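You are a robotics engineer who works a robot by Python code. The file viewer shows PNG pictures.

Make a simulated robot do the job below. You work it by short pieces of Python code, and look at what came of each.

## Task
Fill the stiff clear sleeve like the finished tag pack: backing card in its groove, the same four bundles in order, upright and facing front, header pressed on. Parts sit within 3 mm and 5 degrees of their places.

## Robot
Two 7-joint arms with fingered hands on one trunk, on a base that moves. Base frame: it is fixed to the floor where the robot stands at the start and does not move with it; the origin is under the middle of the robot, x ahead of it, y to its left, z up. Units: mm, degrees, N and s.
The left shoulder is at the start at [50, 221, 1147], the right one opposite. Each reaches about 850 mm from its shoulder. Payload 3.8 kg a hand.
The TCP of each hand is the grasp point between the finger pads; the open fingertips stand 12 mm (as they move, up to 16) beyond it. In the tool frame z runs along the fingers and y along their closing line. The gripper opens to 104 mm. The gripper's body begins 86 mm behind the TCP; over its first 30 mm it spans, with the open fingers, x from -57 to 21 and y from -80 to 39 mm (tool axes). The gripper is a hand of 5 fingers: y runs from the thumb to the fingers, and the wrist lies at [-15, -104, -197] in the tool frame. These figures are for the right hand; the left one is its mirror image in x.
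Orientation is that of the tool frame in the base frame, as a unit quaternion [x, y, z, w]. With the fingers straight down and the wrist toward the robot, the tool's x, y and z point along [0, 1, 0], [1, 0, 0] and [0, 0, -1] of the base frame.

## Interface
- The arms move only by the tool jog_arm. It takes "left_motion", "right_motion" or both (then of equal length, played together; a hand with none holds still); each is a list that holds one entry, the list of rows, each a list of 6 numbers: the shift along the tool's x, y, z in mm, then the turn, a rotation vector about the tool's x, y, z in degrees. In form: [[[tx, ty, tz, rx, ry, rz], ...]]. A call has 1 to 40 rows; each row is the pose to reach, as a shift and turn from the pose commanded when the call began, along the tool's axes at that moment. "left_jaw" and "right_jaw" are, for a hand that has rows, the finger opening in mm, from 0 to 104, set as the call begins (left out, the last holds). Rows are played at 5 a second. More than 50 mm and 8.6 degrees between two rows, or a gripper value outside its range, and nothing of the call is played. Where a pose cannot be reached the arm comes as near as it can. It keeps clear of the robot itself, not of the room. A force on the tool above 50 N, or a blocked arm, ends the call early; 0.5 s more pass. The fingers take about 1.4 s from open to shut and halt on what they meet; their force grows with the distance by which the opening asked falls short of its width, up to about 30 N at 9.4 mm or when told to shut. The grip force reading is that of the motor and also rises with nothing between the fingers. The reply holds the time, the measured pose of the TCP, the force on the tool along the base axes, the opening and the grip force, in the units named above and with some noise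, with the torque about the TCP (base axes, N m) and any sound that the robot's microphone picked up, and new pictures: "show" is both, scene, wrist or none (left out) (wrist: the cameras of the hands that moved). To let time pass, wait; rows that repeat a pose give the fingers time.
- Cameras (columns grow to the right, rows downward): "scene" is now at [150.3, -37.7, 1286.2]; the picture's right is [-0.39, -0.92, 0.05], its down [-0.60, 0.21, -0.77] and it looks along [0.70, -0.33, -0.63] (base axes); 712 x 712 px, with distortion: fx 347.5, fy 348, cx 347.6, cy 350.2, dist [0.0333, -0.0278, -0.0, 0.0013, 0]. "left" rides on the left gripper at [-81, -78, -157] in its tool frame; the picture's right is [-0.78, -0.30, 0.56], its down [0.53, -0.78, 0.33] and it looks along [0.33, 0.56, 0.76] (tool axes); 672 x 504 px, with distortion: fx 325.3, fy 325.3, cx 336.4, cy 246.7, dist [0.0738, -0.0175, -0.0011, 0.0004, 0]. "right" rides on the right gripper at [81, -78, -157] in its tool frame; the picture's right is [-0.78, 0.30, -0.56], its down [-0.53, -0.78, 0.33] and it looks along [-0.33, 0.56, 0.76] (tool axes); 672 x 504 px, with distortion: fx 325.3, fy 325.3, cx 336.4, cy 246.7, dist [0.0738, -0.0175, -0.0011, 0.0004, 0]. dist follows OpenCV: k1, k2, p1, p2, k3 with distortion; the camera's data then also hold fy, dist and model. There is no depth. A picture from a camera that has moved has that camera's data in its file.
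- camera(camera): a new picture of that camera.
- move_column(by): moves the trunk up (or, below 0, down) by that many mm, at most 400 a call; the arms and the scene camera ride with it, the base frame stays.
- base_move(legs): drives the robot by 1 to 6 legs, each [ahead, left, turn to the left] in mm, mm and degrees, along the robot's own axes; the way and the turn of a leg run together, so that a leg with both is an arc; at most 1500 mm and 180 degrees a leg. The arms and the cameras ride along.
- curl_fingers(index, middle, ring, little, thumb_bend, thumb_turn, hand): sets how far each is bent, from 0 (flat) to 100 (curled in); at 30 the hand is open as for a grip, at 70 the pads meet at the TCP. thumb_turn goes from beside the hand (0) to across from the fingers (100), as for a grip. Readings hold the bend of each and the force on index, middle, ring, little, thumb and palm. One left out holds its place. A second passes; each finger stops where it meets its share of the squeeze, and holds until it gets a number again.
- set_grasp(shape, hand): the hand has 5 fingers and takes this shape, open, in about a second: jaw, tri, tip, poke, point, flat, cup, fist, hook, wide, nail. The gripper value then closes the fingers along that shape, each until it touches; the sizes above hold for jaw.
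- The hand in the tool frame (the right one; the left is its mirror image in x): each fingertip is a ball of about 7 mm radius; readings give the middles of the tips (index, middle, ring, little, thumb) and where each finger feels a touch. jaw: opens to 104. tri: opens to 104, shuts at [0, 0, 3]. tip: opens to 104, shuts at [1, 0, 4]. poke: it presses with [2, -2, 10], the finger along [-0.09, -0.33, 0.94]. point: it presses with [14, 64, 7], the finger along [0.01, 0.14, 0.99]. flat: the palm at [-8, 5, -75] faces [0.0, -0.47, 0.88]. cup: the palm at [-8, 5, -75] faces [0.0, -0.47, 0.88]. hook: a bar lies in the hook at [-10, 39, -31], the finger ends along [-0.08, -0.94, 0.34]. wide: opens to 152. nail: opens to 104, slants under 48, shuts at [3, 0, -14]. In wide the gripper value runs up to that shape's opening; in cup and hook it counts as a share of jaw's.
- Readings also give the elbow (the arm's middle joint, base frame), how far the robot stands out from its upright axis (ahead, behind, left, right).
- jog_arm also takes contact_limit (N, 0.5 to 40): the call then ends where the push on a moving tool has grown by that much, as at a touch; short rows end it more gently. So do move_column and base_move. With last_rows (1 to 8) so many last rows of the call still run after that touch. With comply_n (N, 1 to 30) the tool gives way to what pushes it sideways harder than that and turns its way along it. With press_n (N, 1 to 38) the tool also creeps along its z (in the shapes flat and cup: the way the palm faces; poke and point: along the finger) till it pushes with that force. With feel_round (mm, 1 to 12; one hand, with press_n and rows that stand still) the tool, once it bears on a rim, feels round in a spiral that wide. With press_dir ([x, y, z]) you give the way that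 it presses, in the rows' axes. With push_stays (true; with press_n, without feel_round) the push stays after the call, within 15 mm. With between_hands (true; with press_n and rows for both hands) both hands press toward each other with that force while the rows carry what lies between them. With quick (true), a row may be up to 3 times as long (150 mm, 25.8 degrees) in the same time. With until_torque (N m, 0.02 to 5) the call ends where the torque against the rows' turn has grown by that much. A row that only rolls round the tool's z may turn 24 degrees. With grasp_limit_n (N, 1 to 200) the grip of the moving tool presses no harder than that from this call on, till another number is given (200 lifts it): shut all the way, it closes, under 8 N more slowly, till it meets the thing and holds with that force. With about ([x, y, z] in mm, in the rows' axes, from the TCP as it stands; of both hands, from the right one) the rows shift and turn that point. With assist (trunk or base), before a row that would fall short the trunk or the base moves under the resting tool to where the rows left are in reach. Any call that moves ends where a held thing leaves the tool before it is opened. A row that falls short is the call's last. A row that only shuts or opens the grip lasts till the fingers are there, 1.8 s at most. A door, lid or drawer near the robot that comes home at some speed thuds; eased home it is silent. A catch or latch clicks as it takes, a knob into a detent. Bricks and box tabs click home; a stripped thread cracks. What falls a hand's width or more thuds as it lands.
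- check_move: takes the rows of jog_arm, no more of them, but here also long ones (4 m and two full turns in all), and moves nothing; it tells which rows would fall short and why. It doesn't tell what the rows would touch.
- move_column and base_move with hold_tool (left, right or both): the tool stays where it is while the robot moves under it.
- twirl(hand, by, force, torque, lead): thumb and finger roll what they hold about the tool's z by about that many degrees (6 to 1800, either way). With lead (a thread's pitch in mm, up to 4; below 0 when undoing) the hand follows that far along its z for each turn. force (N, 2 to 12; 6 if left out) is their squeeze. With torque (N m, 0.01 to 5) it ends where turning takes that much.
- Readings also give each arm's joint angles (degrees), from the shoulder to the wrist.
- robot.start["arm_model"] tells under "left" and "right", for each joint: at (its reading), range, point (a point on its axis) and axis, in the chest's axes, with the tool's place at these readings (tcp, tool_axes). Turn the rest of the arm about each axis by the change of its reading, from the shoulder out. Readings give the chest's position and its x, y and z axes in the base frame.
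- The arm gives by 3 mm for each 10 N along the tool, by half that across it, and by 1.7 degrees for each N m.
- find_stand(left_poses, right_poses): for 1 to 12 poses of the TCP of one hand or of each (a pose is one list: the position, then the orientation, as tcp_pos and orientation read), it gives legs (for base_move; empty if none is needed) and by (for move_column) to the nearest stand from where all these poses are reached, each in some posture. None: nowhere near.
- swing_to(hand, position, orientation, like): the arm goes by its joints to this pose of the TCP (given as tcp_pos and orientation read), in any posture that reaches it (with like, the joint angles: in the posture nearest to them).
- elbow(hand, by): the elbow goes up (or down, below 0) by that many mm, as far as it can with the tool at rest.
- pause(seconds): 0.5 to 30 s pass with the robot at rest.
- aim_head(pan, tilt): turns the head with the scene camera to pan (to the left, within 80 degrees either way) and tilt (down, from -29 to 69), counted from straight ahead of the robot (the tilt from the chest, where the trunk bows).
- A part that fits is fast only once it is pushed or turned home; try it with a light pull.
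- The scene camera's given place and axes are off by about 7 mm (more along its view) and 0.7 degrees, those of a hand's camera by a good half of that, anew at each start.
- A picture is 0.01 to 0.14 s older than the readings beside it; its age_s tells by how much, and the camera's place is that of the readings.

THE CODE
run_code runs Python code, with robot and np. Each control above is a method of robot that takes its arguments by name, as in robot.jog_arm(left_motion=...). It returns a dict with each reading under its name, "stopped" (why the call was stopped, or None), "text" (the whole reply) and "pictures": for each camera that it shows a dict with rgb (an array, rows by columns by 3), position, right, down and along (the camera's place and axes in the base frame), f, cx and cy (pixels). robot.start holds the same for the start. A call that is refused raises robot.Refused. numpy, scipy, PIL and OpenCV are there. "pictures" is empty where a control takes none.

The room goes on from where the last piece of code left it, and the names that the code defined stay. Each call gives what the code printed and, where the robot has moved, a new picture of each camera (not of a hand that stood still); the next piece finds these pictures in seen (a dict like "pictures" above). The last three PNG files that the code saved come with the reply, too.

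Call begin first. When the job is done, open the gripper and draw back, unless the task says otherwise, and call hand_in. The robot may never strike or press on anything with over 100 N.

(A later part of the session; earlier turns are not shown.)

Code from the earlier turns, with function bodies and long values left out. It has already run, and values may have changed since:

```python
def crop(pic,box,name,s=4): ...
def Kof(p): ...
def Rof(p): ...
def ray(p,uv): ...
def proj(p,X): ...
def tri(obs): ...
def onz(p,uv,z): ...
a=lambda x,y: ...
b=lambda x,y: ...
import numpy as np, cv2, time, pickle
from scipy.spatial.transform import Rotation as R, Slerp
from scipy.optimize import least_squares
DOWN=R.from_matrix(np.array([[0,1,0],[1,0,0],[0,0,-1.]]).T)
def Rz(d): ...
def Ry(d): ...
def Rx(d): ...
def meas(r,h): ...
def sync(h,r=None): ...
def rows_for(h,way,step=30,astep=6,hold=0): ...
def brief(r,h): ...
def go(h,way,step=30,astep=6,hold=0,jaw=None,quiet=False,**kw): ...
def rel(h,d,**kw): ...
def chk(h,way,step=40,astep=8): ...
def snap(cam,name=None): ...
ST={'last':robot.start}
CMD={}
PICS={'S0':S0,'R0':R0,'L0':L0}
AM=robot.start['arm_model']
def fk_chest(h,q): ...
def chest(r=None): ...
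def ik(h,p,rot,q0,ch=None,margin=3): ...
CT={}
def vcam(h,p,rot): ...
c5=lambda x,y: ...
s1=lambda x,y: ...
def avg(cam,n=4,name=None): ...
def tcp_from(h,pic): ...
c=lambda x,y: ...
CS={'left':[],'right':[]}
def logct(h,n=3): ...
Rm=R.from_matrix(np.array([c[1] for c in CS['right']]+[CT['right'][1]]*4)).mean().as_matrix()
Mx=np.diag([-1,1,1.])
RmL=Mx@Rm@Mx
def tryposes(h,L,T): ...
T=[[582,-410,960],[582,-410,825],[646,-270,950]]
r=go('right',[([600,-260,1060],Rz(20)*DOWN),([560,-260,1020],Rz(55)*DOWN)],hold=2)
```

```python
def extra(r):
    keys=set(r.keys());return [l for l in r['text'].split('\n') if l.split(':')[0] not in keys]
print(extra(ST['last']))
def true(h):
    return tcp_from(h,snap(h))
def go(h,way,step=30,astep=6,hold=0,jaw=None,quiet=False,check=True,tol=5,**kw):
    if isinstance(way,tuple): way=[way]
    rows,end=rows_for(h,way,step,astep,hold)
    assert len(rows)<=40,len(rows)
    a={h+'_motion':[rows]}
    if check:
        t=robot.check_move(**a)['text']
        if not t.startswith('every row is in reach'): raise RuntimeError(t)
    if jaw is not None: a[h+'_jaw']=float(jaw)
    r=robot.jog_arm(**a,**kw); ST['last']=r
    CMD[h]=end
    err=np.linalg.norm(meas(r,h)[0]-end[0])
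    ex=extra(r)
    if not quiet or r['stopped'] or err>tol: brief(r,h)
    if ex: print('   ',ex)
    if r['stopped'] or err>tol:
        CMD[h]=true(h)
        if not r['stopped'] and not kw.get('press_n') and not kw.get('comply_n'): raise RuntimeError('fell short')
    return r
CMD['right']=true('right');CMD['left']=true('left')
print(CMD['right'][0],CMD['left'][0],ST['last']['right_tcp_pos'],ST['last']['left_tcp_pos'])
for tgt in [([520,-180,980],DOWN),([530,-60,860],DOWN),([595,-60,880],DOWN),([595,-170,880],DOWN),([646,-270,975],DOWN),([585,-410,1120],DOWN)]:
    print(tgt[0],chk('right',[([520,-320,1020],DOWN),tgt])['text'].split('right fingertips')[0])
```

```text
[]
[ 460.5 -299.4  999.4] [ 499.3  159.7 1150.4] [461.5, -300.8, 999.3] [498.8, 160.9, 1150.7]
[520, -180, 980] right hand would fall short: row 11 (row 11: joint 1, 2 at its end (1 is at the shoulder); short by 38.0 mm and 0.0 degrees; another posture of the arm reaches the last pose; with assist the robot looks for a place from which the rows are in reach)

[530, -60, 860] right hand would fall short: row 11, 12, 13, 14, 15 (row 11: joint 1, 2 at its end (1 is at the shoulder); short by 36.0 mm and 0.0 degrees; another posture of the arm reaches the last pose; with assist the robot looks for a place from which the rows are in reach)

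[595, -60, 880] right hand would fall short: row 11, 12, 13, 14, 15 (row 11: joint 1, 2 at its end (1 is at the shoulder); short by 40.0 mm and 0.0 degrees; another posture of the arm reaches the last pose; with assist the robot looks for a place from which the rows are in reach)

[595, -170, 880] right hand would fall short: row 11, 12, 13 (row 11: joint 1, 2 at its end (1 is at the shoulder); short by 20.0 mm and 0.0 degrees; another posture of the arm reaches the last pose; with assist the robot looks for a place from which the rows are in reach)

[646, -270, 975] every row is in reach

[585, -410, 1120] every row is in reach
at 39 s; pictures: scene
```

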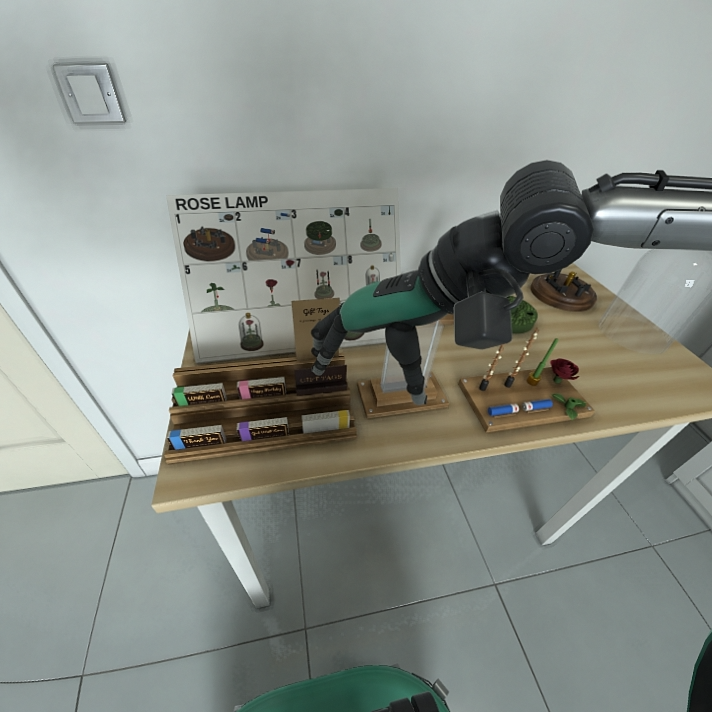

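```python
def ikm(h,p,rot,qn,ch=None):
    # IK that keeps joints mid-range
    c,A=ch or chest()
    pc=A.T@(np.array(p)-c);Rc=A.T@rot.as_matrix()
    rg=np.array(AM[h]['range']);lo=rg[:,0]+1;hi=rg[:,1]-1;mid=rg.mean(1);hw=(rg[:,1]-rg[:,0])/2
    def f(q):
        P,M,_=fk_chest(h,q)
        return np.r_[P-pc,200*R.from_matrix(M@Rc.T).as_rotvec(),1.0*((q-mid)/hw)**3]
    s=least_squares(f,np.clip(qn,lo+.1,hi-.1),bounds=(lo,hi),max_nfev=80)
    return s.x,np.linalg.norm(s.fun[:6])
cc,A=chest()
qB=np.array([100,40,-90,110,70,-70,40.])
for name,p in [('green',[595,-60,870]),('blue',[530,-60,850]),('blueUp',[530,-60,1000]),('pink',[595,-168,870]),('card',[646,-270,975]),('cardUp',[646,-270,1120]),('slv',[582,-410,975]),('slvUp',[582,-410,1120])]:
    q,e=ikm('right',p,DOWN,qB);pts=fk_chest('right',q)[2]@A.T+cc;print(name,q.round(),round(e,1),pts[3].round())
for sgn in(1,-1):
    q=qB
    for yaw in range(0,200,20):
        q,e=ikm('right',[530,-262,850],Rz(sgn*yaw)*DOWN,q);pts=fk_chest('right',q)[2]@A.T+cc;print(sgn*yaw,q.round(),round(e,1),pts[3].round())
```

```text
green [ 87.  -1. -91.  78.  43. -80.  83.] 0.0 [ 398. -390. 1092.]
blue [ 86.   1. -96.  91.  41. -85.  94.] 0.0 [ 397. -401. 1087.]
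blueUp [115.   1. -97.  93.  69. -84.  94.] 0.0 [ 393. -401. 1229.]
pink [ 87.  20. -91.  97.  42. -80.  82.] 0.0 [ 390. -495. 1093.]
card [ 99.  35. -87.  98.  58. -77.  66.] 0.0 [ 368. -564. 1154.]
cardUp [118.  31. -88.  90.  76. -83.  59.] 0.0 [ 360. -549. 1241.]
slv [ 90.  64. -78. 119.  59. -75.  57.] 0.0 [ 263. -672. 1136.]
slvUp [116.  59. -82. 111.  78. -85.  51.] 0.0 [ 274. -659. 1206.]
0 [ 78.  41. -88. 120.  35. -82.  82.] 0.0 [ 335. -593. 1068.]
20 [ 68.  46. -77. 121.  38. -70.  56.] 0.0 [ 306. -614. 1044.]
40 [ 63.  49. -69. 118.  51. -61.  28.] 0.0 [ 291. -623. 1034.]
60 [ 62.  48. -66. 112.  69. -58.  -3.] 0.0 [ 291. -621. 1032.]
80 [ 64.  45. -65. 104.  85. -62. -32.] 0.0 [ 304. -610. 1032.]
100 [ 68.  40. -68.  94.  98. -71. -56.] 0.0 [ 325. -590. 1040.]
120 [ 75.  35. -74.  84. 107. -80. -76.] 0.0 [ 350. -565. 1057.]
140 [ 82.  28. -83.  75. 113. -89. -95.] 0.0 [ 373. -534. 1077.]
160 [  87.   21.  -91.   67.  117.  -97. -114.] 0.0 [ 390. -499. 1097.]
180 [  92.   14.  -99.   63.  117. -103. -131.] 0.0 [ 399. -467. 1114.]
0 [ 78.  41. -88. 120.  35. -82.  82.] 0.0 [ 335. -593. 1068.]
-20 [  91.   33. -101.  117.   42.  -91.  108.] 0.0 [ 368. -558. 1111.]
-40 [ 101.   24. -110.  110.   57.  -95.  130.] 0.0 [ 390. -514. 1153.]
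-60 [ 106.   15. -115.  101.   72.  -97.  146.] 0.0 [ 399. -474. 1178.]
-80 [ 108.    9. -118.   91.   87.  -98.  159.] 0.0 [ 401. -443. 1189.]
-100 [ 109.    5. -121.   82.  101.  -99.  170.] 0.0 [ 402. -422. 1191.]
-120 [ 121.  -10. -146.   72.  137.  -87.  171.] 1.7 [ 382. -353. 1240.]
-140 [ 113.   -9. -146.   56.  145.  -97.  171.] 35.9 [ 394. -363. 1200.]
-160 [  94.  -14. -146.   19.  147. -114.  171.] 69.3 [ 389. -336. 1106.]
-180 [  86.  -13. -146.    3.  152. -114.  171.] 111.0 [ 380. -339. 1066.]
at 39 s; pictures: none, as the robot has not moved
```

```python
r=go('right',[([450,-330,1070],Rz(40)*DOWN),([440,-500,1130],DOWN)])
print(r['right_joint angles'])
q,e=ikm('right',[470,-420,1130],DOWN,qB);print(q,e)
r=robot.swing_to(hand='right',position=[470,-420,1130],orientation=[float(x) for x in DOWN.as_quat()],like=[float(x) for x in q]);ST['last']=r
CMD['right']=(np.array([470,-420,1130.]),DOWN);brief(r,'right');print(r['right_joint angles'],r['right_elbow'],extra(r),true('right')[0])
for tgt in [([520,-180,980],DOWN),([530,-60,860],DOWN),([595,-60,880],DOWN),([595,-170,880],DOWN),([646,-270,975],DOWN),([585,-410,1120],DOWN)]:
    print(tgt[0],chk('right',[([520,-320,1020],DOWN),tgt])['text'].split('right fingertips')[0])
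```

```text
right t 41.9 pos [ 439.8 -501.6 1131.9] err [-0.2 -1.6  1.9] rerr [ 0.4  0.1 -0.2] F [-0.3, -0.4, 0.3] w 103.7 gf 0.0 ff [0.0, 0.0, 0.0, 0.0, 0.0, 0.0] stop None
[-23.4, 88.7, 69.9, 133.4, 91.0, -91.4, 42.4]
[118.3  73.8 -74.9 131.8  86.2 -92.3  57.1] 0.005011624176648853
right t 46.8 pos [ 470.6 -420.9 1129.5] err [ 0.6 -0.9 -0.5] rerr [ 0.2 -0.2 -0.2] F [-0.3, 1.3, 0.3] w 103.7 gf 0.0 ff [0.0, 0.0, 0.0, 0.0, 0.0, 0.1] stop None
[112.6, 73.2, -69.0, 131.7, 85.0, -93.6, 57.1] [214.5, -690.7, 1188.4] [] [ 471.1 -419.2 1128.5]
[520, -180, 980] every row is in reach

[530, -60, 860] every row is in reach

[595, -60, 880] every row is in reach

[595, -170, 880] every row is in reach

[646, -270, 975] every row is in reach

[585, -410, 1120] every row is in reach
at 47 s; pictures: scene, right
```

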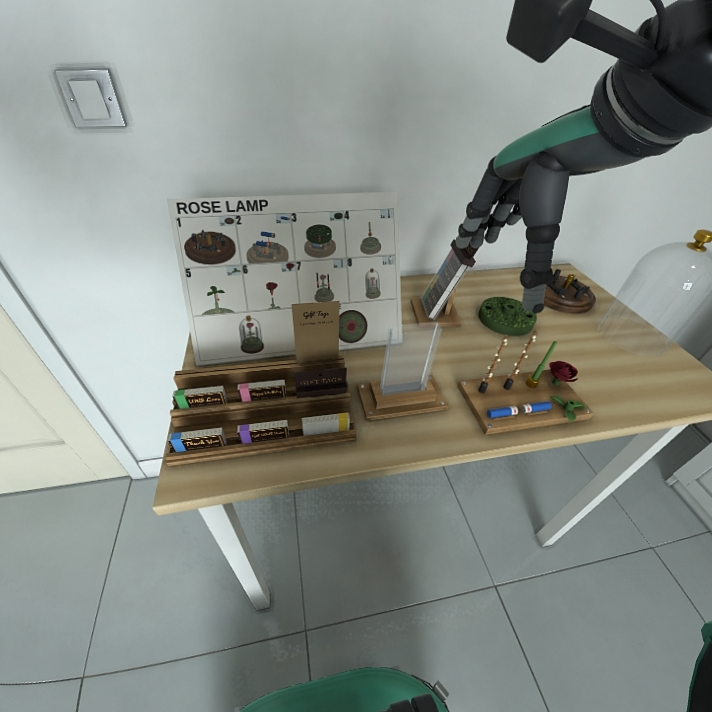

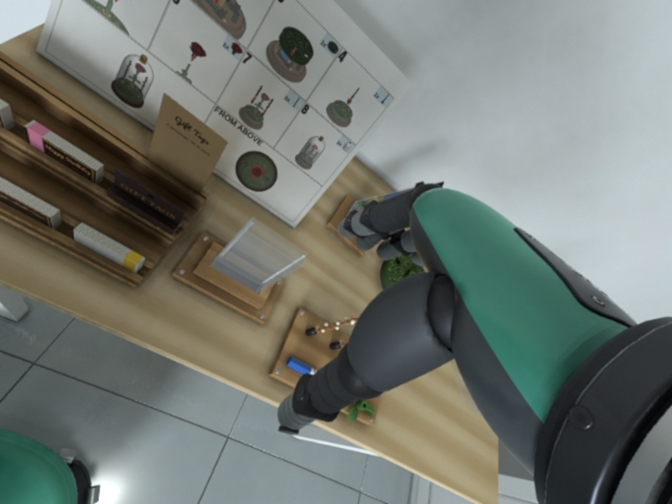

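```python
avg('right',3,'R13')
def view(h,way,name,n=4):
    r=go(h,way,hold=2);avg(h,n,name);p,q=tcp_from(h,PICS[name]);print('  true-cmd',p-CMD[h][0],(q*CMD[h][1].inv()).as_rotvec(degrees=True),r[h+'_joint angles'])
view('right',[([520,-300,1060],DOWN),([520,-160,980],DOWN)],'R14')
view('right',[([540,-160,1045],DOWN),([640,-160,1045],DOWN)],'R15')
view('right',[([620,-330,1060],Rz(-60)*DOWN)],'R16')
view('right',[([560,-330,1060],Ry(-22)*DOWN)],'R17')
view('right',[([560,-300,1060],Rz(90)*DOWN)],'R18')
view('right',[([560,-300,1060],Rz(150)*DOWN)],'R19')
for n,f in zip(('R15','R16','R18'),'abc'): crop(PICS[n],(0,0,672,504),f+'.png',1.5)
```

```text
right t 50.1 pos [ 521.  -160.4  978.4] err [ 1.  -0.4 -1.6] rerr [ 0.2 -0.2  0. ] F [0.0, -0.2, -0.4] w 103.7 gf 0.1 ff [0.0, 0.0, 0.1, 0.0, 0.1, 0.0] stop None
  true-cmd [-0.6  0.6 -1. ] [ 0.1 -0.2 -0.2] [102.5, 21.8, -89.2, 113.3, 57.6, -91.1, 90.7]
right t 52.3 pos [ 639.8 -160.7 1044.9] err [-0.2 -0.7 -0.1] rerr [ 0.2 -0.2  0. ] F [-0.2, -0.7, 0.2] w 103.7 gf 0.2 ff [0.0, 0.1, 0.0, 0.0, 0.0, 0.0] stop None
  true-cmd [ 0.   0.3 -0.2] [ 0.1 -0.1 -0.1] [105.0, 15.1, -84.5, 84.8, 61.7, -84.7, 69.3]
right t 55.3 pos [ 620.5 -331.5 1060.8] err [ 0.5 -1.5  0.8] rerr [ 0.   0.  -0.2] F [0.3, -0.1, 0.3] w 103.7 gf 0.1 ff [0.0, 0.1, 0.1, 0.0, 0.1, 0.1] stop None
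  true-cmd [ 1.2 -0.4 -0.2] [ 0.1 -0.1 -0.2] [119.9, 24.9, -101.0, 87.9, 77.1, -107.4, 115.7]
right t 58.1 pos [ 560.6 -331.7 1061.6] err [ 0.6 -1.7  1.6] rerr [-0.1 -0.3  0.1] F [0.9, 0.0, 0.1] w 103.7 gf 0.0 ff [0.1, 0.1, 0.0, 0.1, 0.0, 0.0] stop None
  true-cmd [ 0.2 -0.1  0.7] [-0.  -0.3  0.1] [127.5, 57.0, -109.6, 135.3, 45.5, -72.9, 87.9]
right t 61.8 pos [ 558.7 -299.8 1060.8] err [-1.3  0.2  0.8] rerr [0.2 0.2 0. ] F [-0.4, -0.2, -0.1] w 103.7 gf 0.1 ff [0.0, 0.0, 0.0, 0.0, 0.1, 0.0] stop None
  true-cmd [-0.8  0.8  1.2] [ 0.3  0.1 -0.1] [116.1, 46.3, -97.8, 91.5, 130.3, -69.7, -49.1]
right t 64.5 pos [ 560.1 -301.8 1059.7] err [ 0.1 -1.8 -0.3] rerr [0. 0. 0.] F [0.1, 0.0, 0.2] w 103.7 gf 0.0 ff [0.0, 0.0, 0.1, 0.0, 0.1, 0.1] stop None
  true-cmd [-0.6  0.2 -0.5] [-0.   0.1 -0.1] [109.5, 24.1, -91.4, 61.7, 134.1, -109.6, -103.1]
at 64 s; pictures: scene, right, a.png, b.png, c.png
```

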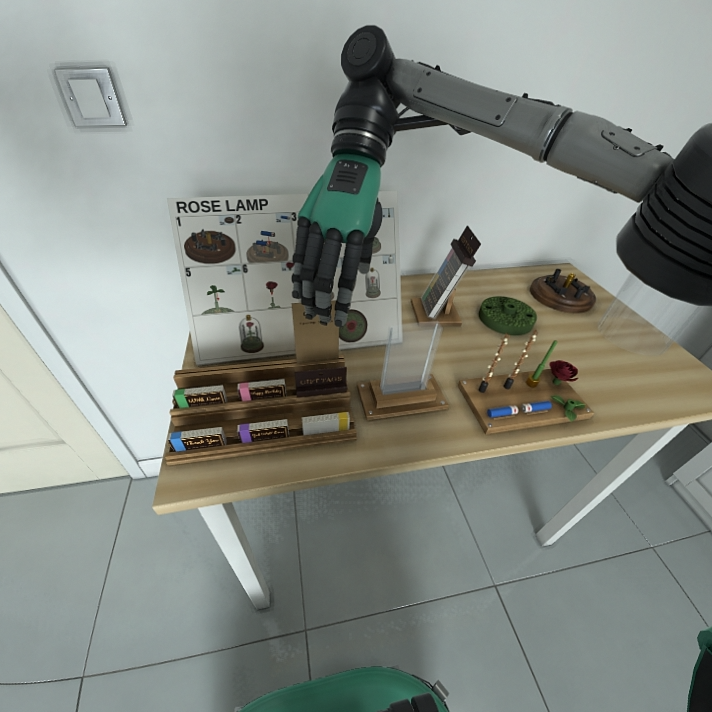

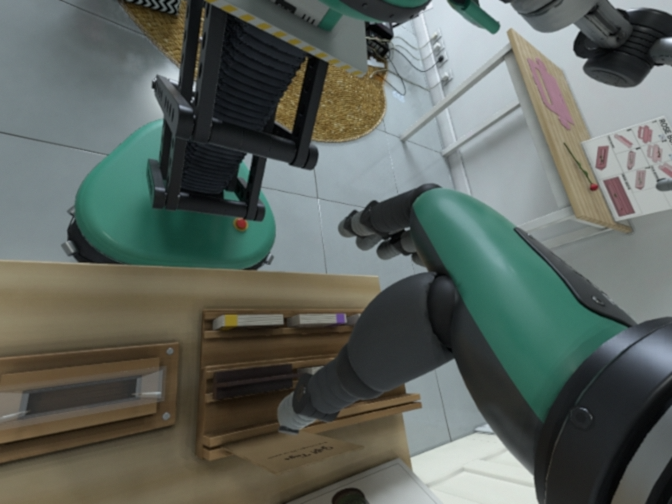

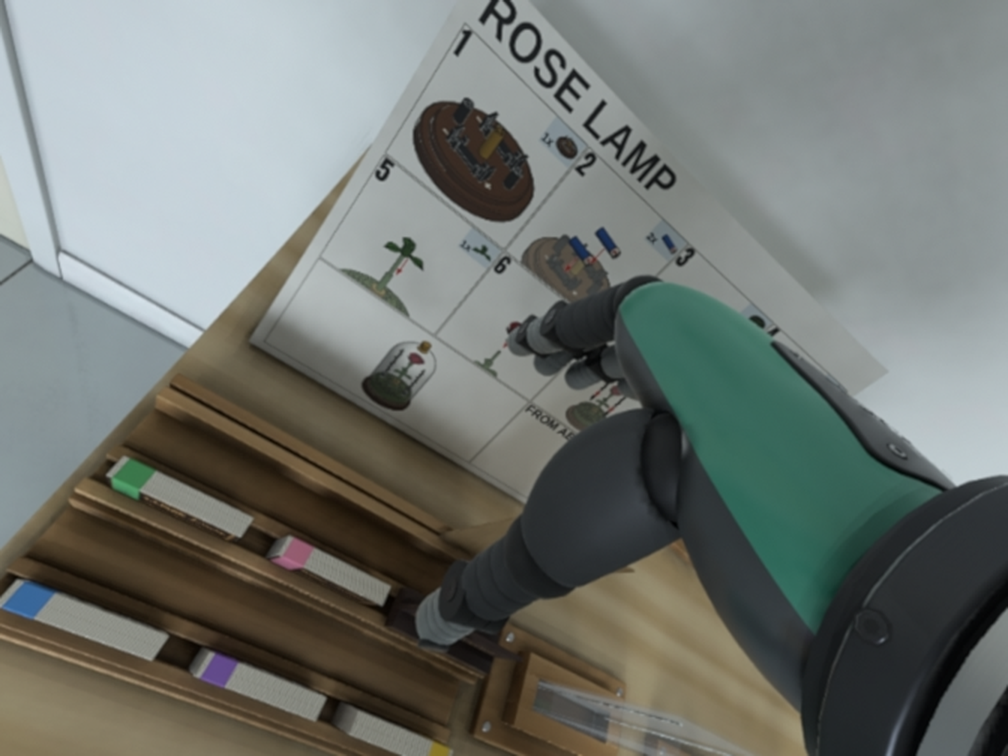

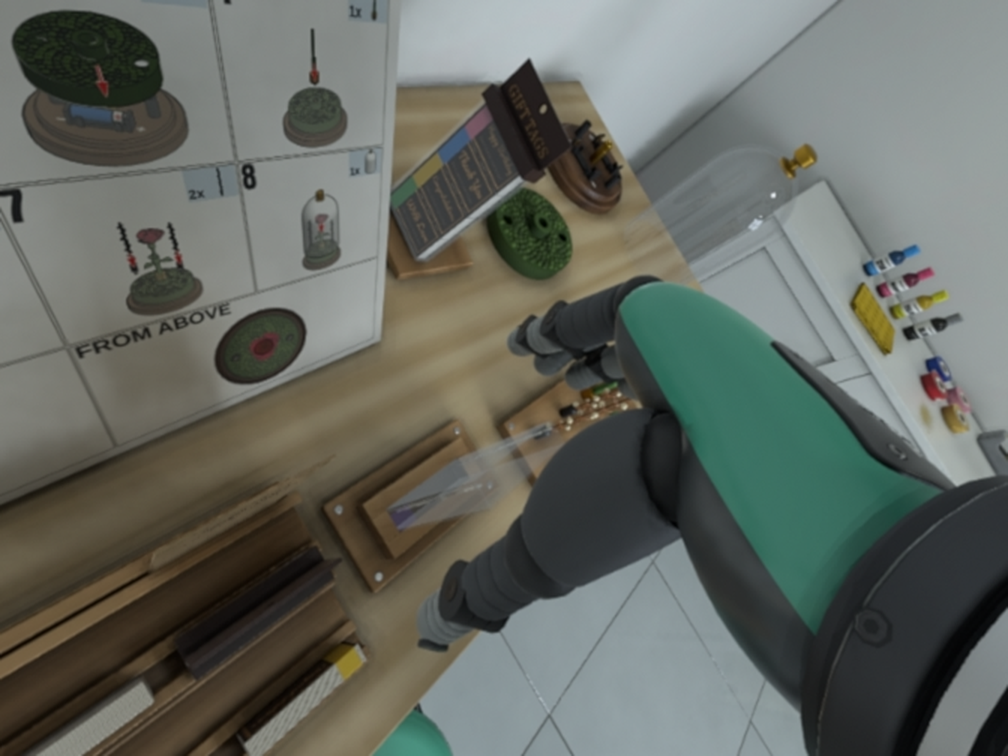

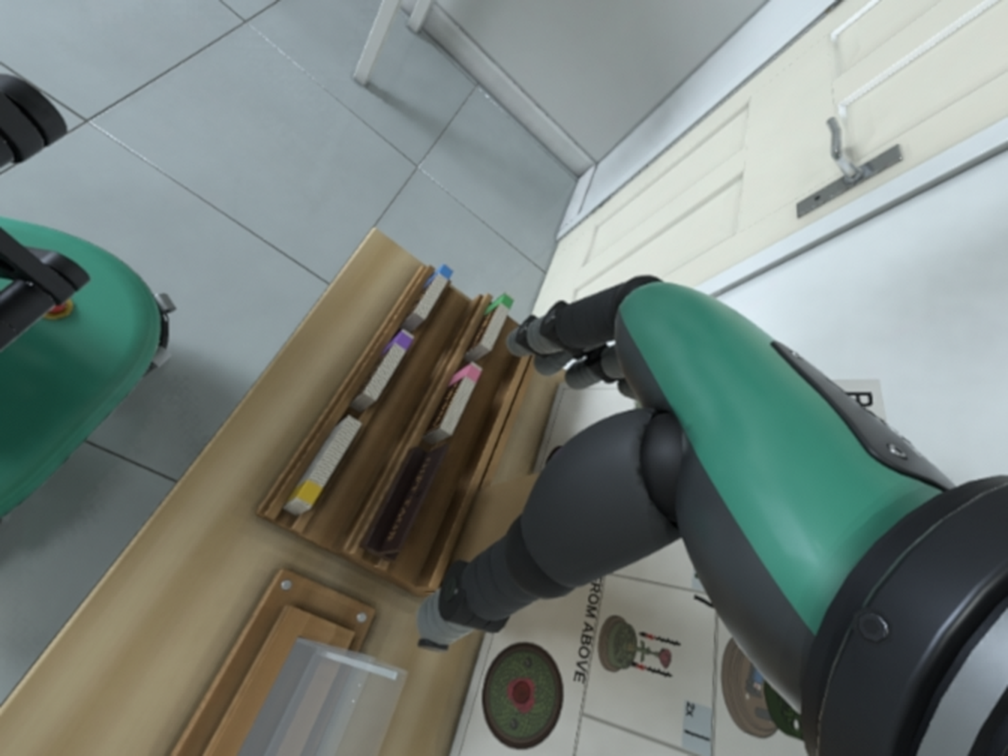

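```python
view('right',[([540,-330,1080],Rz(60)*DOWN),([500,-520,1100],DOWN)],'R20')
import pickle
pickle.dump(PICS,open('pics.pkl','wb'))
handpoly=np.array([(330,215),(365,192),(440,175),(530,215),(640,305),(672,305),(672,504),(525,504),(455,375),(380,405),(300,442),(270,435),(272,395),(340,335),(365,290),(400,270),(335,245)])
def hmask(h):
    m=np.full((504,672),255,np.uint8);cv2.fillPoly(m,[handpoly.astype(np.int32)],0)
    return m if h=='right' else m[:,::-1].copy()
sift=cv2.SIFT_create(nfeatures=3000,contrastThreshold=0.015,enable_precise_upscale=True)
FE={}
def feats(n):
    if n not in FE:
        p=PICS[n];g=cv2.cvtColor(p['rgb'],cv2.COLOR_RGB2GRAY)
        m=hmask('right') if n[0]=='R' else hmask('left') if n[0]=='L' else None
        k,d=sift.detectAndCompute(g,m);uv=np.array([x.pt for x in k]);sz=np.array([x.size for x in k])
        ok=sz<10;uv=uv[ok];d=d[ok]
        nn=cv2.undistortPoints(uv[:,None,:],Kof(p),np.array(p['dist'],float))[:,0]
        FE[n]=(uv,d,np.c_[nn,np.ones(len(nn))])
    return FE[n]
def pairmatch(n1,n2,thr=8):
    u1,d1,r1=feats(n1);u2,d2,r2=feats(n2)
    ms=cv2.BFMatcher().knnMatch(d1,d2,k=2);out=[]
    p1,p2=PICS[n1],PICS[n2]
    if np.linalg.norm(p1['position']-p2['position'])<30: return out
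    for m,m2 in ms:
        if m.distance<0.7*m2.distance:
            X,e=tri([(p1,u1[m.queryIdx]),(p2,u2[m.trainIdx])])
            if e[0]<thr and 440<X[0]<1000 and -1100<X[1]<0 and 770<X[2]<1100: out.append((m.queryIdx,m.trainIdx))
    return out
def tracks(names):
    par={}
    def find(x):
        while par.setdefault(x,x)!=x: x=par[x]
        return x
    for i,n1 in enumerate(names):
        for n2 in names[i+1:]:
            for i1,i2 in pairmatch(n1,n2):
                k1=(n1,tuple(feats(n1)[0][i1].round(2)));k2=(n2,tuple(feats(n2)[0][i2].round(2)))
                par[find(k1)]=find(k2)
    G={}
    for k in list(par): G.setdefault(find(k),[]).append(k)
    return [g for g in G.values() if len(g)>=3 and len(set(n for n,_ in g))==len(g)]
RN=['R%d'%i for i in range(1,21)]
TR=tracks(RN);print(len(TR),{n:sum(any(k[0]==n for k in t) for t in TR) for n in RN})
```

```text
right t 70.0 pos [ 498.7 -521.2 1099.8] err [-1.3 -1.2 -0.2] rerr [0.  0.2 0. ] F [-0.4, 0.7, 0.8] w 103.7 gf 0.2 ff [0.0, 0.0, 0.1, 0.0, 0.0, 0.0] stop None
  true-cmd [-1.3 -1.2 -0.4] [ 0.   0.1 -0.1] [136.9, 87.5, -102.6, 125.3, 84.2, -81.5, 38.1]
693 {'R1': 266, 'R2': 54, 'R3': 74, 'R4': 217, 'R5': 188, 'R6': 148, 'R7': 201, 'R8': 211, 'R9': 252, 'R10': 293, 'R11': 281, 'R12': 87, 'R13': 243, 'R14': 253, 'R15': 150, 'R16': 177, 'R17': 234, 'R18': 86, 'R19': 17, 'R20': 176}
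at 70 s; pictures: scene, right
```

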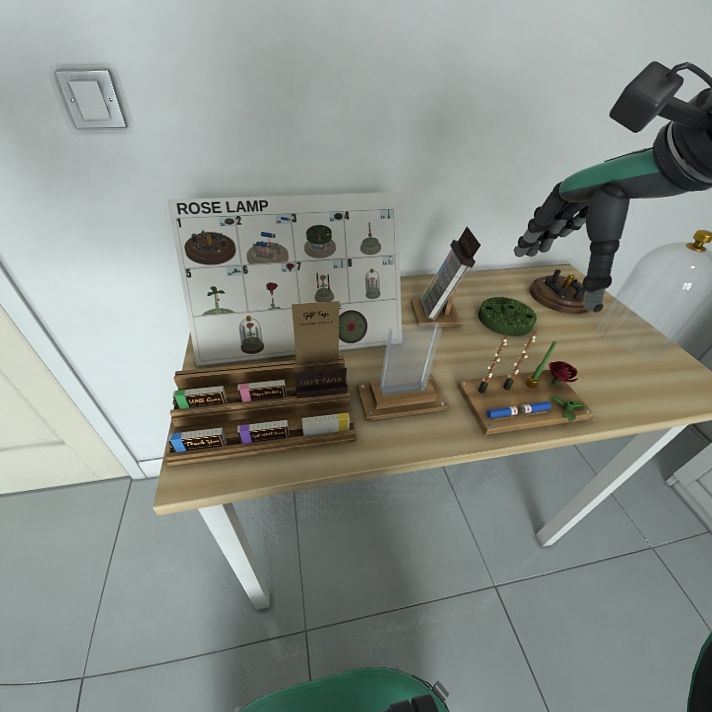

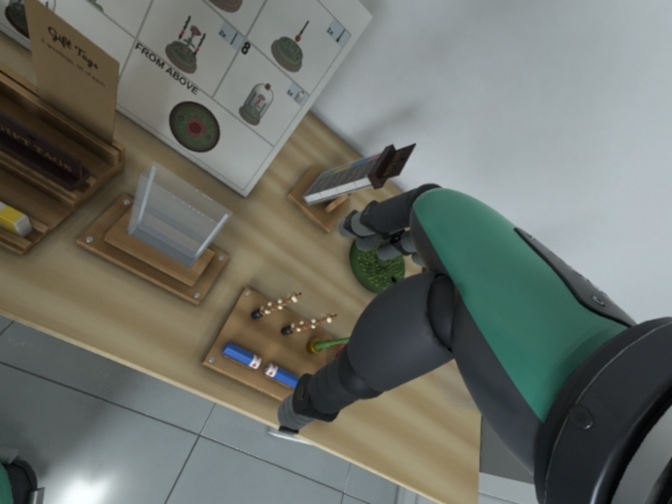

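```python
CMD['left']=true('left')
view('left',[([520,0,1100],DOWN),([520,-130,1060],DOWN)],'L1')
view('left',[([540,-160,1060],Rz(-45)*DOWN)],'L2')
view('left',[([560,-180,1060],Rz(-95)*DOWN)],'L3')
view('left',[([560,-180,1060],Rz(-50)*Ry(-25)*DOWN)],'L4')
view('left',[([560,-200,1060],Rz(30)*DOWN)],'L5')
view('left',[([520,-20,980],Rz(-30)*DOWN)],'L6')
PICS['S2']=avg('scene',3)
for n,f in zip(('L2','L3','L4'),'abc'): crop(PICS[n],(0,0,672,504),f+'.png',1.5)
```

```text
left t 73.5 pos [ 519.7 -130.8 1057.1] err [-0.3 -0.8 -2.9] rerr [ 0.2  0.2 -0.2] F [0.5, 0.0, 0.3] w 103.9 gf 0.0 ff [0.0, 0.0, 0.0, 0.1, 0.0, 0.1] stop None
  true-cmd [-2.4 -2.6 -2.7] [ 0.1  0.1 -0.3] [89.9, 39.2, -62.9, 123.8, 59.2, -104.2, 72.4]
left t 75.6 pos [ 537.8 -160.4 1057.8] err [-2.2 -0.4 -2.2] rerr [ 0.3 -0.1 -0.1] F [-0.5, -0.2, -0.3] w 103.9 gf 0.1 ff [0.0, 0.1, 0.0, 0.0, 0.0, 0.0] stop None
  true-cmd [-1.6 -1.1 -1.9] [ 0.2 -0.2 -0.1] [84.9, 41.2, -57.8, 114.0, 75.1, -81.7, 23.0]
left t 77.9 pos [ 558.3 -181.3 1058.7] err [-1.7 -1.3 -1.3] rerr [ 0.1  0.1 -0. ] F [-0.1, -0.3, 0.0] w 103.9 gf 0.0 ff [0.1, 0.0, 0.1, 0.0, 0.0, 0.0] stop None
  true-cmd [-2.9  0.1 -1.7] [ 0.   0.1 -0.1] [84.3, 27.9, -53.9, 87.4, 99.3, -89.6, -36.8]
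left t 80.3 pos [ 558.7 -180.8 1058.3] err [-1.3 -0.8 -1.7] rerr [ 0.1 -0.1 -0.2] F [-0.3, -0.2, -0.2] w 103.9 gf 0.1 ff [0.0, 0.0, 0.0, 0.1, 0.0, 0.0] stop None
  true-cmd [-2.6 -0.1 -2.8] [ 0.1 -0.  -0.3] [68.2, 50.0, -50.1, 123.2, 65.7, -53.5, 17.3]
left t 83.9 pos [ 558.1 -200.  1057.3] err [-1.9  0.  -2.7] rerr [ 0.1 -0.1 -0.2] F [0.8, -0.3, 0.0] w 103.9 gf 0.0 ff [0.0, 0.0, 0.0, 0.1, 0.0, 0.0] stop None
  true-cmd [-2.3  1.1 -3. ] [ 0.1  0.  -0.2] [101.7, 16.7, -76.7, 99.9, 58.8, -115.4, 101.5]
left t 86.7 pos [518.1 -19.8 977.2] err [-1.9  0.2 -2.8] rerr [ 0.3 -0.2  0.3] F [-0.3, 0.2, 0.5] w 103.9 gf 0.1 ff [0.0, 0.1, 0.0, 0.0, 0.0, 0.0] stop None
  true-cmd [-1.7 -0.1 -2.5] [ 0.2 -0.4  0.1] [92.6, 74.6, -79.4, 129.1, 75.3, -61.8, 28.3]
at 87 s; pictures: scene, left, a.png, b.png, c.png
```

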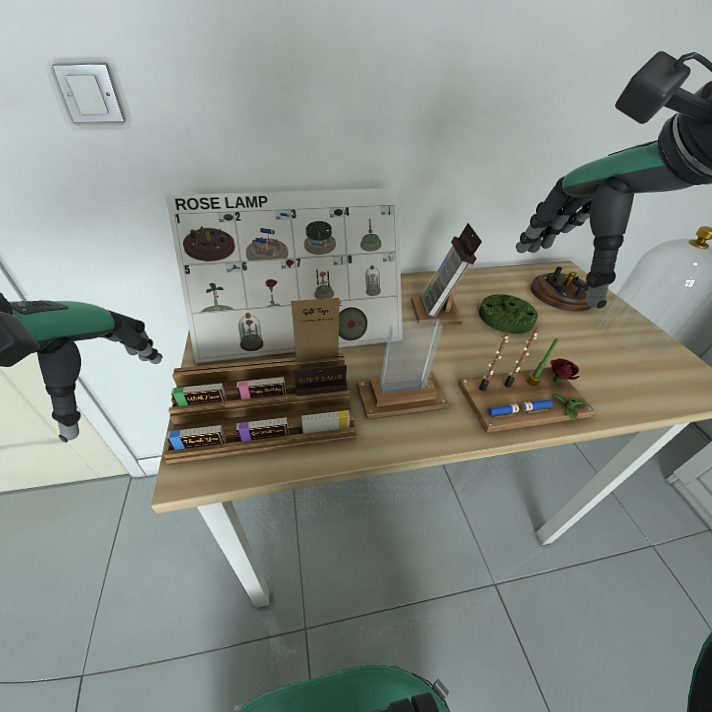

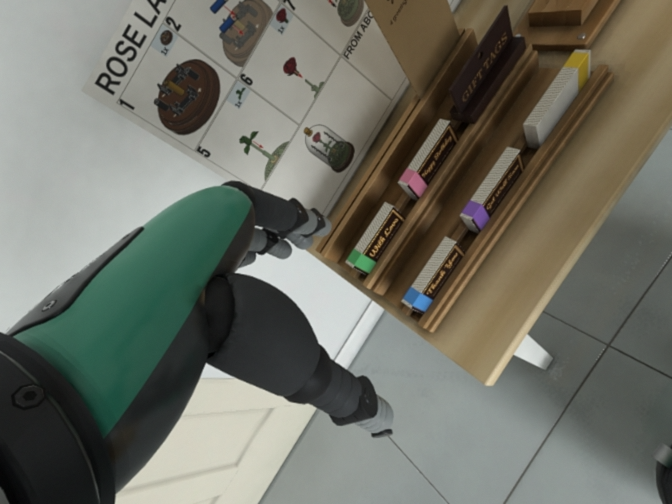

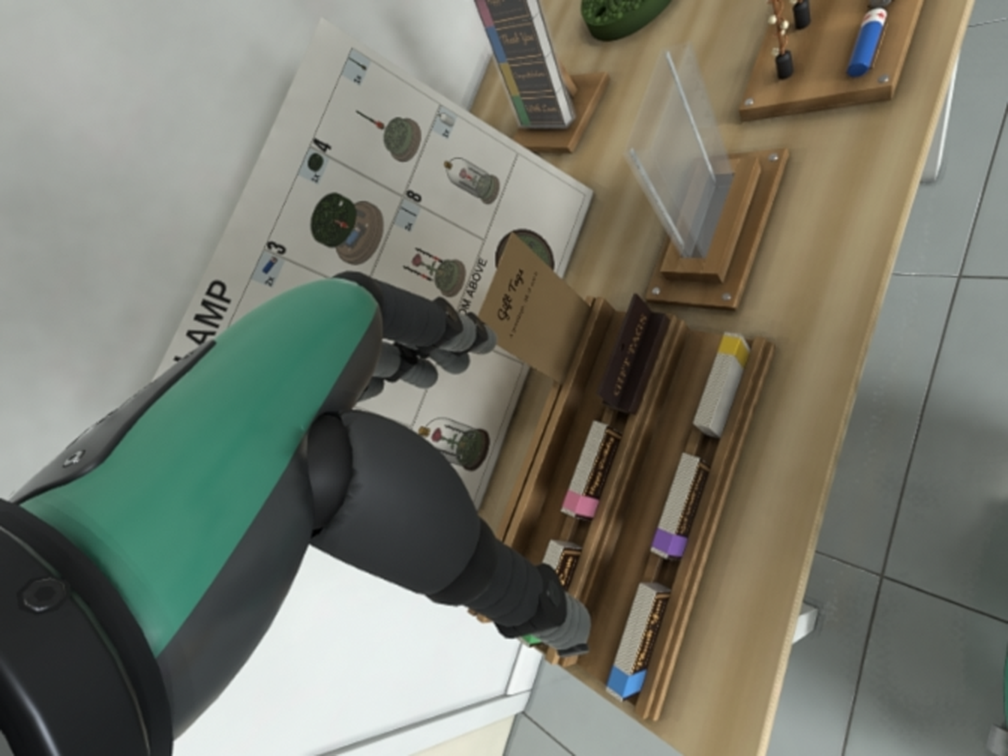

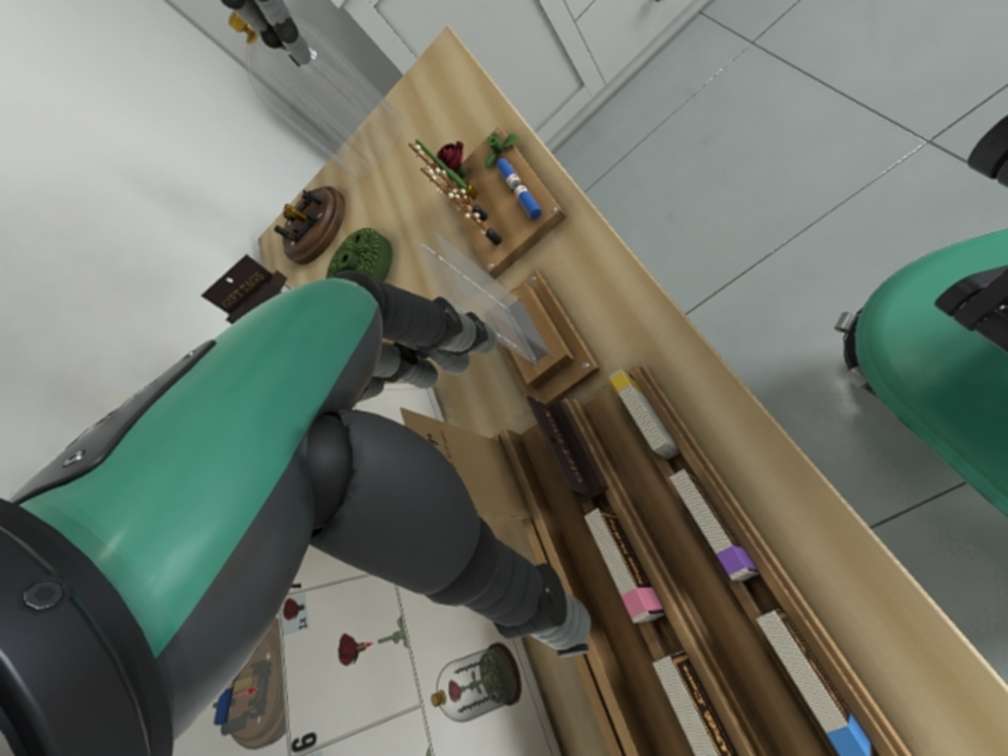

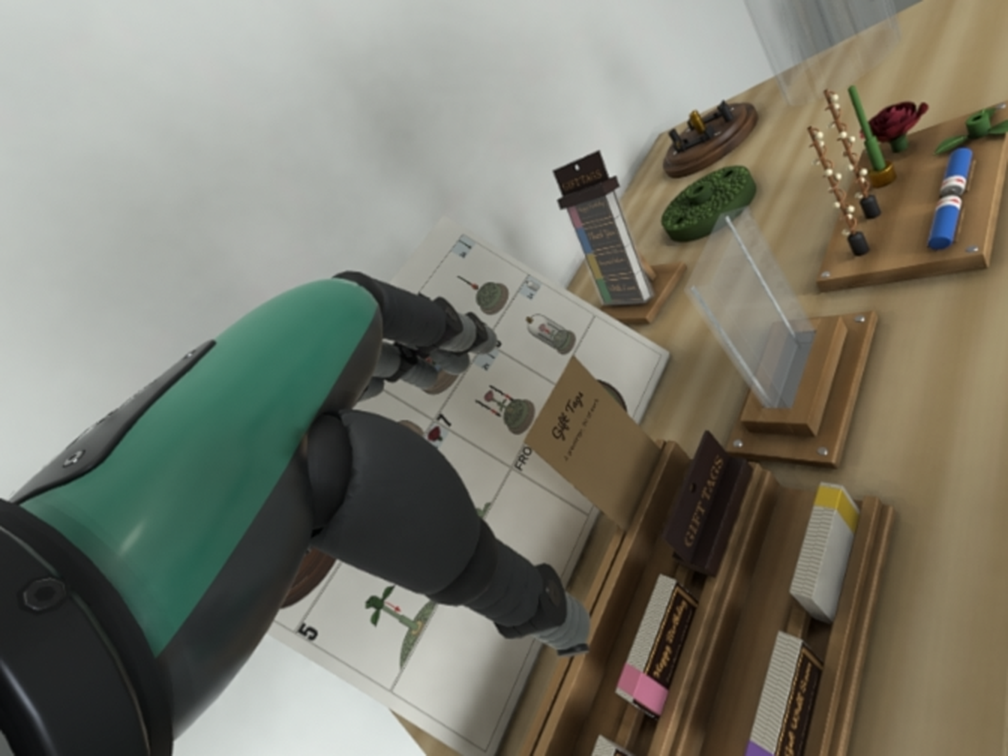

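```python
AN=RN+['L%d'%i for i in range(1,7)]+['S1','S2']
TR=tracks(AN);print(len(TR))
def setup(TR):
    ni={n:i for i,n in enumerate(AN)};ti=[];ci=[];nr=[]
    for j,t in enumerate(TR):
        for n,uv in t:
            p=PICS[n];x=cv2.undistortPoints(np.array([[uv]],float),Kof(p),np.array(p['dist'],float))[0,0]
            ti.append(j);ci.append(ni[n]);nr.append([x[0],x[1],1])
    return np.array(ti),np.array(ci),np.array(nr)
RS=np.array([Rof(PICS[n]) for n in AN]);PS=np.array([PICS[n]['position'] for n in AN]);GI=np.array(['RLS'.index(n[0]) for n in AN])
def resid(x,ti,ci,nr,w=None,ret=False):
    x=x.reshape(3,6);dR=R.from_rotvec(np.radians(x[:,3:])).as_matrix()
    Rc=RS@dR[GI];Pc=PS+np.einsum('nij,nj->ni',RS,x[GI,:3])
    d=np.einsum('nij,nj->ni',Rc[ci],nr);d/=np.linalg.norm(d,axis=1)[:,None]
    M=np.eye(3)-d[:,:,None]*d[:,None,:]
    if w is not None: M=M*w[:,None,None]
    N=ti.max()+1;A_=np.zeros((N,3,3))+1e-9*np.eye(3);b_=np.zeros((N,3))
    np.add.at(A_,ti,M);np.add.at(b_,ti,np.einsum('nij,nj->ni',M,Pc[ci]))
    X=np.linalg.solve(A_,b_[:,:,None])[:,:,0]
    c=np.einsum('nji,nj->ni',Rc[ci],X[ti]-Pc[ci]);e=(c[:,:2]/c[:,2:]-nr[:,:2])*325
    return (e,X) if ret else e.ravel()
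ti,ci,nr=setup(TR);x=np.zeros(18);w=np.ones(len(ti))
for it in range(5):
    s=least_squares(lambda x:resid(x,ti,ci,nr,w)*np.repeat(np.sqrt(w),2),x,loss='soft_l1',f_scale=0.4);x=s.x
    e,X=resid(x,ti,ci,nr,w,True);en=np.linalg.norm(e,axis=1);w=1/(1+(en/0.8)**2)**2+1e-6
    print(np.median(en),np.array2string(x,precision=2))
print('before',np.median(np.linalg.norm(resid(np.zeros(18),ti,ci,nr,w).reshape(-1,2),axis=1)))
for i,n in enumerate(AN): print(n,(ci==i).sum(),np.array2string(np.median(e[ci==i],0),precision=2),round(float(np.median(en[ci==i])),2),end=' | ')
CAL=x.reshape(3,6).copy()
```

```text
941
0.9219918730610496 [ 0.36  3.2  -3.36  0.28  0.32  0.27  0.77 -0.74  1.02 -0.54 -0.05  0.04 -2.52  2.04 -9.    0.25 -0.19 -0.37]
0.7914991687724473 [ 0.48  2.85 -3.74  0.24  0.35  0.27  0.35 -0.82  0.82 -0.51 -0.02  0.06 -3.99  1.98 -9.47  0.27 -0.06 -0.37]
0.7312427605424038 [ 0.52  2.71 -3.92  0.23  0.37  0.27  0.09 -0.88  0.71 -0.49 -0.    0.07 -4.45  1.58 -9.71  0.25 -0.01 -0.37]
0.7028229573475897 [ 0.55  2.65 -4.01  0.23  0.39  0.27 -0.09 -0.96  0.65 -0.49  0.01  0.07 -4.61  1.32 -9.82  0.24  0.   -0.37]
0.6854488292459634 [ 0.56  2.62 -4.07  0.23  0.39  0.27 -0.21 -1.03  0.62 -0.49  0.02  0.07 -4.68  1.18 -9.86  0.23  0.01 -0.37]
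before 2.191503776097788
R1 247 [-0.99 -1.24] 1.76 | R2 62 [0.29 0.11] 0.97 | R3 66 [ 0.14 -0.09] 0.29 | R4 207 [-0.22 -0.32] 0.46 | R5 185 [ 0.13 -0.02] 0.4 | R6 140 [ 1.61 -0.33] 1.92 | R7 195 [-0.96  0.09] 1.13 | R8 204 [-0.05  0.16] 0.43 | R9 264 [-0.09 -0.01] 0.31 | R10 328 [-0.76  0.92] 1.54 | R11 308 [0.51 0.5 ] 0.84 | R12 131 [ 0.7  -0.17] 0.9 | R13 238 [ 1.04 -1.09] 1.79 | R14 280 [-0.23 -0.54] 0.96 | R15 202 [0.13 0.05] 0.3 | R16 176 [0.08 0.11] 0.36 | R17 275 [-0.04  0.1 ] 0.33 | R18 86 [-0.51  0.06] 0.72 | R19 23 [-1.31  1.  ] 2.39 | R20 176 [-0.01 -0.16] 0.36 | L1 285 [-1.45  0.89] 1.86 | L2 166 [0.13 0.6 ] 0.79 | L3 131 [ 0.02 -0.12] 0.37 | L4 128 [-0.72 -0.31] 1.04 | L5 226 [ 0.58 -0.86] 1.35 | L6 248 [0.05 0.03] 0.25 | S1 136 [ 0.03 -0.03] 0.14 | S2 144 [-0.01  0.05] 0.14 |
at 87 s; pictures: none, as the robot has not moved
```

```python
from scipy.sparse import lil_matrix, csr_matrix
import scipy.sparse as sp
from scipy.sparse.linalg import spsolve
def skew(v):
    S=np.zeros(v.shape[:-1]+(3,3));S[...,0,1]=-v[...,2];S[...,0,2]=v[...,1];S[...,1,0]=v[...,2];S[...,1,2]=-v[...,0];S[...,2,0]=-v[...,1];S[...,2,1]=v[...,0];return S
def BA(ti,ci,nr,X,iters=12):
    nv=len(AN);N=len(X);X=X.copy();cal=CAL.copy();dv=cal[GI].copy()  # dv: total offset per view (cam frame)
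    sig=np.array([.8,.8,.8,.15,.15,.15])
    for it in range(iters):
        Rc=RS@R.from_rotvec(np.radians(dv[:,3:])).as_matrix();Pc=PS+np.einsum('nij,nj->ni',RS,dv[:,:3])
        c=np.einsum('nji,nj->ni',Rc[ci],X[ti]-Pc[ci]);e=(c[:,:2]/c[:,2:]-nr[:,:2])*325
        en=np.linalg.norm(e,axis=1);w=1/(1+(en/(1.0 if it<4 else 0.5))**2)/0.3
        Jp=np.zeros((len(c),2,3));Jp[:,0,0]=Jp[:,1,1]=325/c[:,2];Jp[:,:,2]=-325*c[:,:2]/c[:,2:]**2
        JX=Jp@Rc[ci].transpose(0,2,1);Jt=-JX@RS[ci];Jr=Jp@skew(c)*np.pi/180
        vals=np.concatenate([Jt,Jr,JX],2)*w[:,None,None]
        cols=np.concatenate([ci[:,None]*6+np.arange(6),nv*6+18+ti[:,None]*3+np.arange(3)],1)
        rows=np.arange(len(c)*2).reshape(-1,2)
        J=csr_matrix((vals.ravel(),(np.repeat(rows.ravel(),9),np.repeat(cols[:,None,:],2,1).ravel())),shape=(len(c)*2,nv*6+18+3*N))
        Pm=lil_matrix((nv*6,nv*6+18+3*N));pr=np.zeros(nv*6)
        for v in range(nv):
            for k in range(6): Pm[v*6+k,v*6+k]=1/sig[k];Pm[v*6+k,nv*6+GI[v]*6+k]=-1/sig[k];pr[v*6+k]=(dv[v,k]-cal[GI[v],k])/sig[k]
        J=sp.vstack([J,Pm.tocsr()]);rr=np.r_[(e*w[:,None]).ravel(),pr]
        H=(J.T@J+1e-4*sp.eye(J.shape[1])).tocsc();d=-spsolve(H,J.T@rr)
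        dv+=d[:nv*6].reshape(-1,6);cal+=d[nv*6:nv*6+18].reshape(3,6);X+=d[nv*6+18:].reshape(-1,3)
    return dv,cal,X,en
dv,cal,XM,en=BA(ti,ci,nr,X,16)
np.set_printoptions(precision=2)
print(np.median(en));print(cal)
def applyoff(p,d):
    q=dict(p);M0=Rof(p);M=M0@R.from_rotvec(np.radians(d[3:])).as_matrix()
    q.update(position=p['position']+M0@d[:3],right=M[:,0],down=M[:,1],along=M[:,2]);return q
CAL=cal
V={n:applyoff(PICS[n],dv[i]) for i,n in enumerate(AN)}
def mount(h):
    d=CAL[0 if h=='right' else 1];t,M=CT[h]
    return t+M@d[:3],M@R.from_rotvec(np.radians(d[3:])).as_matrix()
def tcp_v(h,pic):
    t,M=mount(h);rot=R.from_matrix(Rof(pic)@M.T);return pic['position']-rot.apply(t),rot
cmds={'R1':([560,-480,1120],DOWN),'R2':([655,-490,1080],Rz(-55)*DOWN),'R3':([630,-790,1100],Rz(22)*Ry(-30)*DOWN),'R4':([660,-490,1060],DOWN),'R5':([660,-490,1010],DOWN),'R6':([700,-410,1075],Rz(-38)*DOWN),'R7':([560,-480,1010],DOWN),'R8':([530,-470,1010],Rz(28)*DOWN),'R9':([520,-320,1020],DOWN),
'R13':([470,-420,1130],DOWN),'R14':([520,-160,980],DOWN),'R15':([640,-160,1045],DOWN),'R16':([620,-330,1060],Rz(-60)*DOWN),'R17':([560,-330,1060],Ry(-22)*DOWN),'R18':([560,-300,1060],Rz(90)*DOWN),'R19':([560,-300,1060],Rz(150)*DOWN),'R20':([500,-520,1100],DOWN)}
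for n,(p,q) in cmds.items():
    i=AN.index(n);pv,qv=tcp_v('right',V[n]);pr,qr=tcp_from('right',PICS[n])
    print(n,round(float(np.median(en[ci==i])),2),'vis-cmd',pv-p,(qv*q.inv()).as_rotvec(degrees=True),'  vis-rep',pv-pr,(qv*qr.inv()).as_rotvec(degrees=True))
```

```text
0.17979539958298105
[[  1.1    1.01  -4.11   0.02   0.26   0.13]
 [  1.01  -0.37   0.36  -0.53  -0.14   0.08]
 [ -4.85   1.59 -10.11   0.2   -0.01  -0.39]]
R1 0.24 vis-cmd [ 0.14 -0.75 -0.14] [-0.04  0.06 -0.29]   vis-rep [1.13 1.68 0.68] [-0.05 -0.01  0.13]
R2 0.24 vis-cmd [ 0.89 -1.17  0.07] [ 0.19 -0.03 -0.05]   vis-rep [-0.62  0.51 -0.18] [-0.03  0.07 -0.13]
R3 0.22 vis-cmd [ 0.25 -1.96  0.56] [-0.19 -0.09 -0.06]   vis-rep [ 0.29 -0.53  0.25] [ 0.05 -0.03 -0.05]
R4 0.13 vis-cmd [ 0.59  0.06 -1.86] [-0.02 -0.07 -0.29]   vis-rep [-0.11  0.59  0.02] [ 0.05 -0.06  0.03]
R5 0.16 vis-cmd [ 0.16 -1.25 -1.29] [ 0.03 -0.   -0.25]   vis-rep [-0.02  0.29 -0.26] [-0.    0.   -0.01]
R6 0.24 vis-cmd [ 0.22 -1.32 -0.35] [ 0.04 -0.02 -0.43]   vis-rep [ 0.01 -0.94 -0.05] [-0.01  0.06 -0.02]
R7 0.15 vis-cmd [-1.19 -1.72  0.69] [-0.13 -0.13 -0.18]   vis-rep [-0.18  0.65 -0.46] [0.06 0.07 0.08]
R8 0.18 vis-cmd [-0.16 -0.87  0.87] [-0.04  0.09 -0.07]   vis-rep [-0.53 -0.66  0.47] [-0.09  0.    0.06]
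R9 0.15 vis-cmd [ 1.21 -1.13  1.04] [-0.02  0.07 -0.04]   vis-rep [-0.09  0.33 -0.28] [-0.01  0.01 -0.02]
R13 0.23 vis-cmd [0.37 0.23 0.75] [ 0.12 -0.33 -0.1 ]   vis-rep [-0.73 -0.56  2.25] [ 0.01 -0.28 -0.02]
R14 0.17 vis-cmd [ 0.74  0.32 -1.65] [ 0.2  -0.13 -0.05]   vis-rep [ 1.32 -0.23 -0.62] [0.06 0.08 0.12]
R15 0.14 vis-cmd [ 0.16  0.05 -0.71] [ 0.14 -0.12 -0.05]   vis-rep [ 0.11 -0.29 -0.56] [ 0.01 -0.03  0.02]
R16 0.16 vis-cmd [ 0.33 -0.23  0.47] [ 0.08 -0.01 -0.17]   vis-rep [-0.89  0.21  0.68] [0.01 0.11 0.02]
R17 0.23 vis-cmd [-0.16  0.06  0.82] [-0.04 -0.3   0.09]   vis-rep [-0.32  0.14  0.08] [-0.03  0.03 -0.02]
R18 0.35 vis-cmd [-1.24  0.64  0.13] [0.25 0.15 0.06]   vis-rep [-0.39 -0.12 -1.08] [-0.06  0.06  0.14]
R19 0.39 vis-cmd [-0.24 -0.31 -0.02] [-0.01  0.06 -0.13]   vis-rep [ 0.39 -0.49  0.49] [ 0.02 -0.05 -0.07]
R20 0.18 vis-cmd [-0.68 -0.79 -0.34] [ 0.03  0.09 -0.14]   vis-rep [0.59 0.38 0.06] [ 0.02 -0.05 -0.  ]
at 87 s; pictures: none, as the robot has not moved
```

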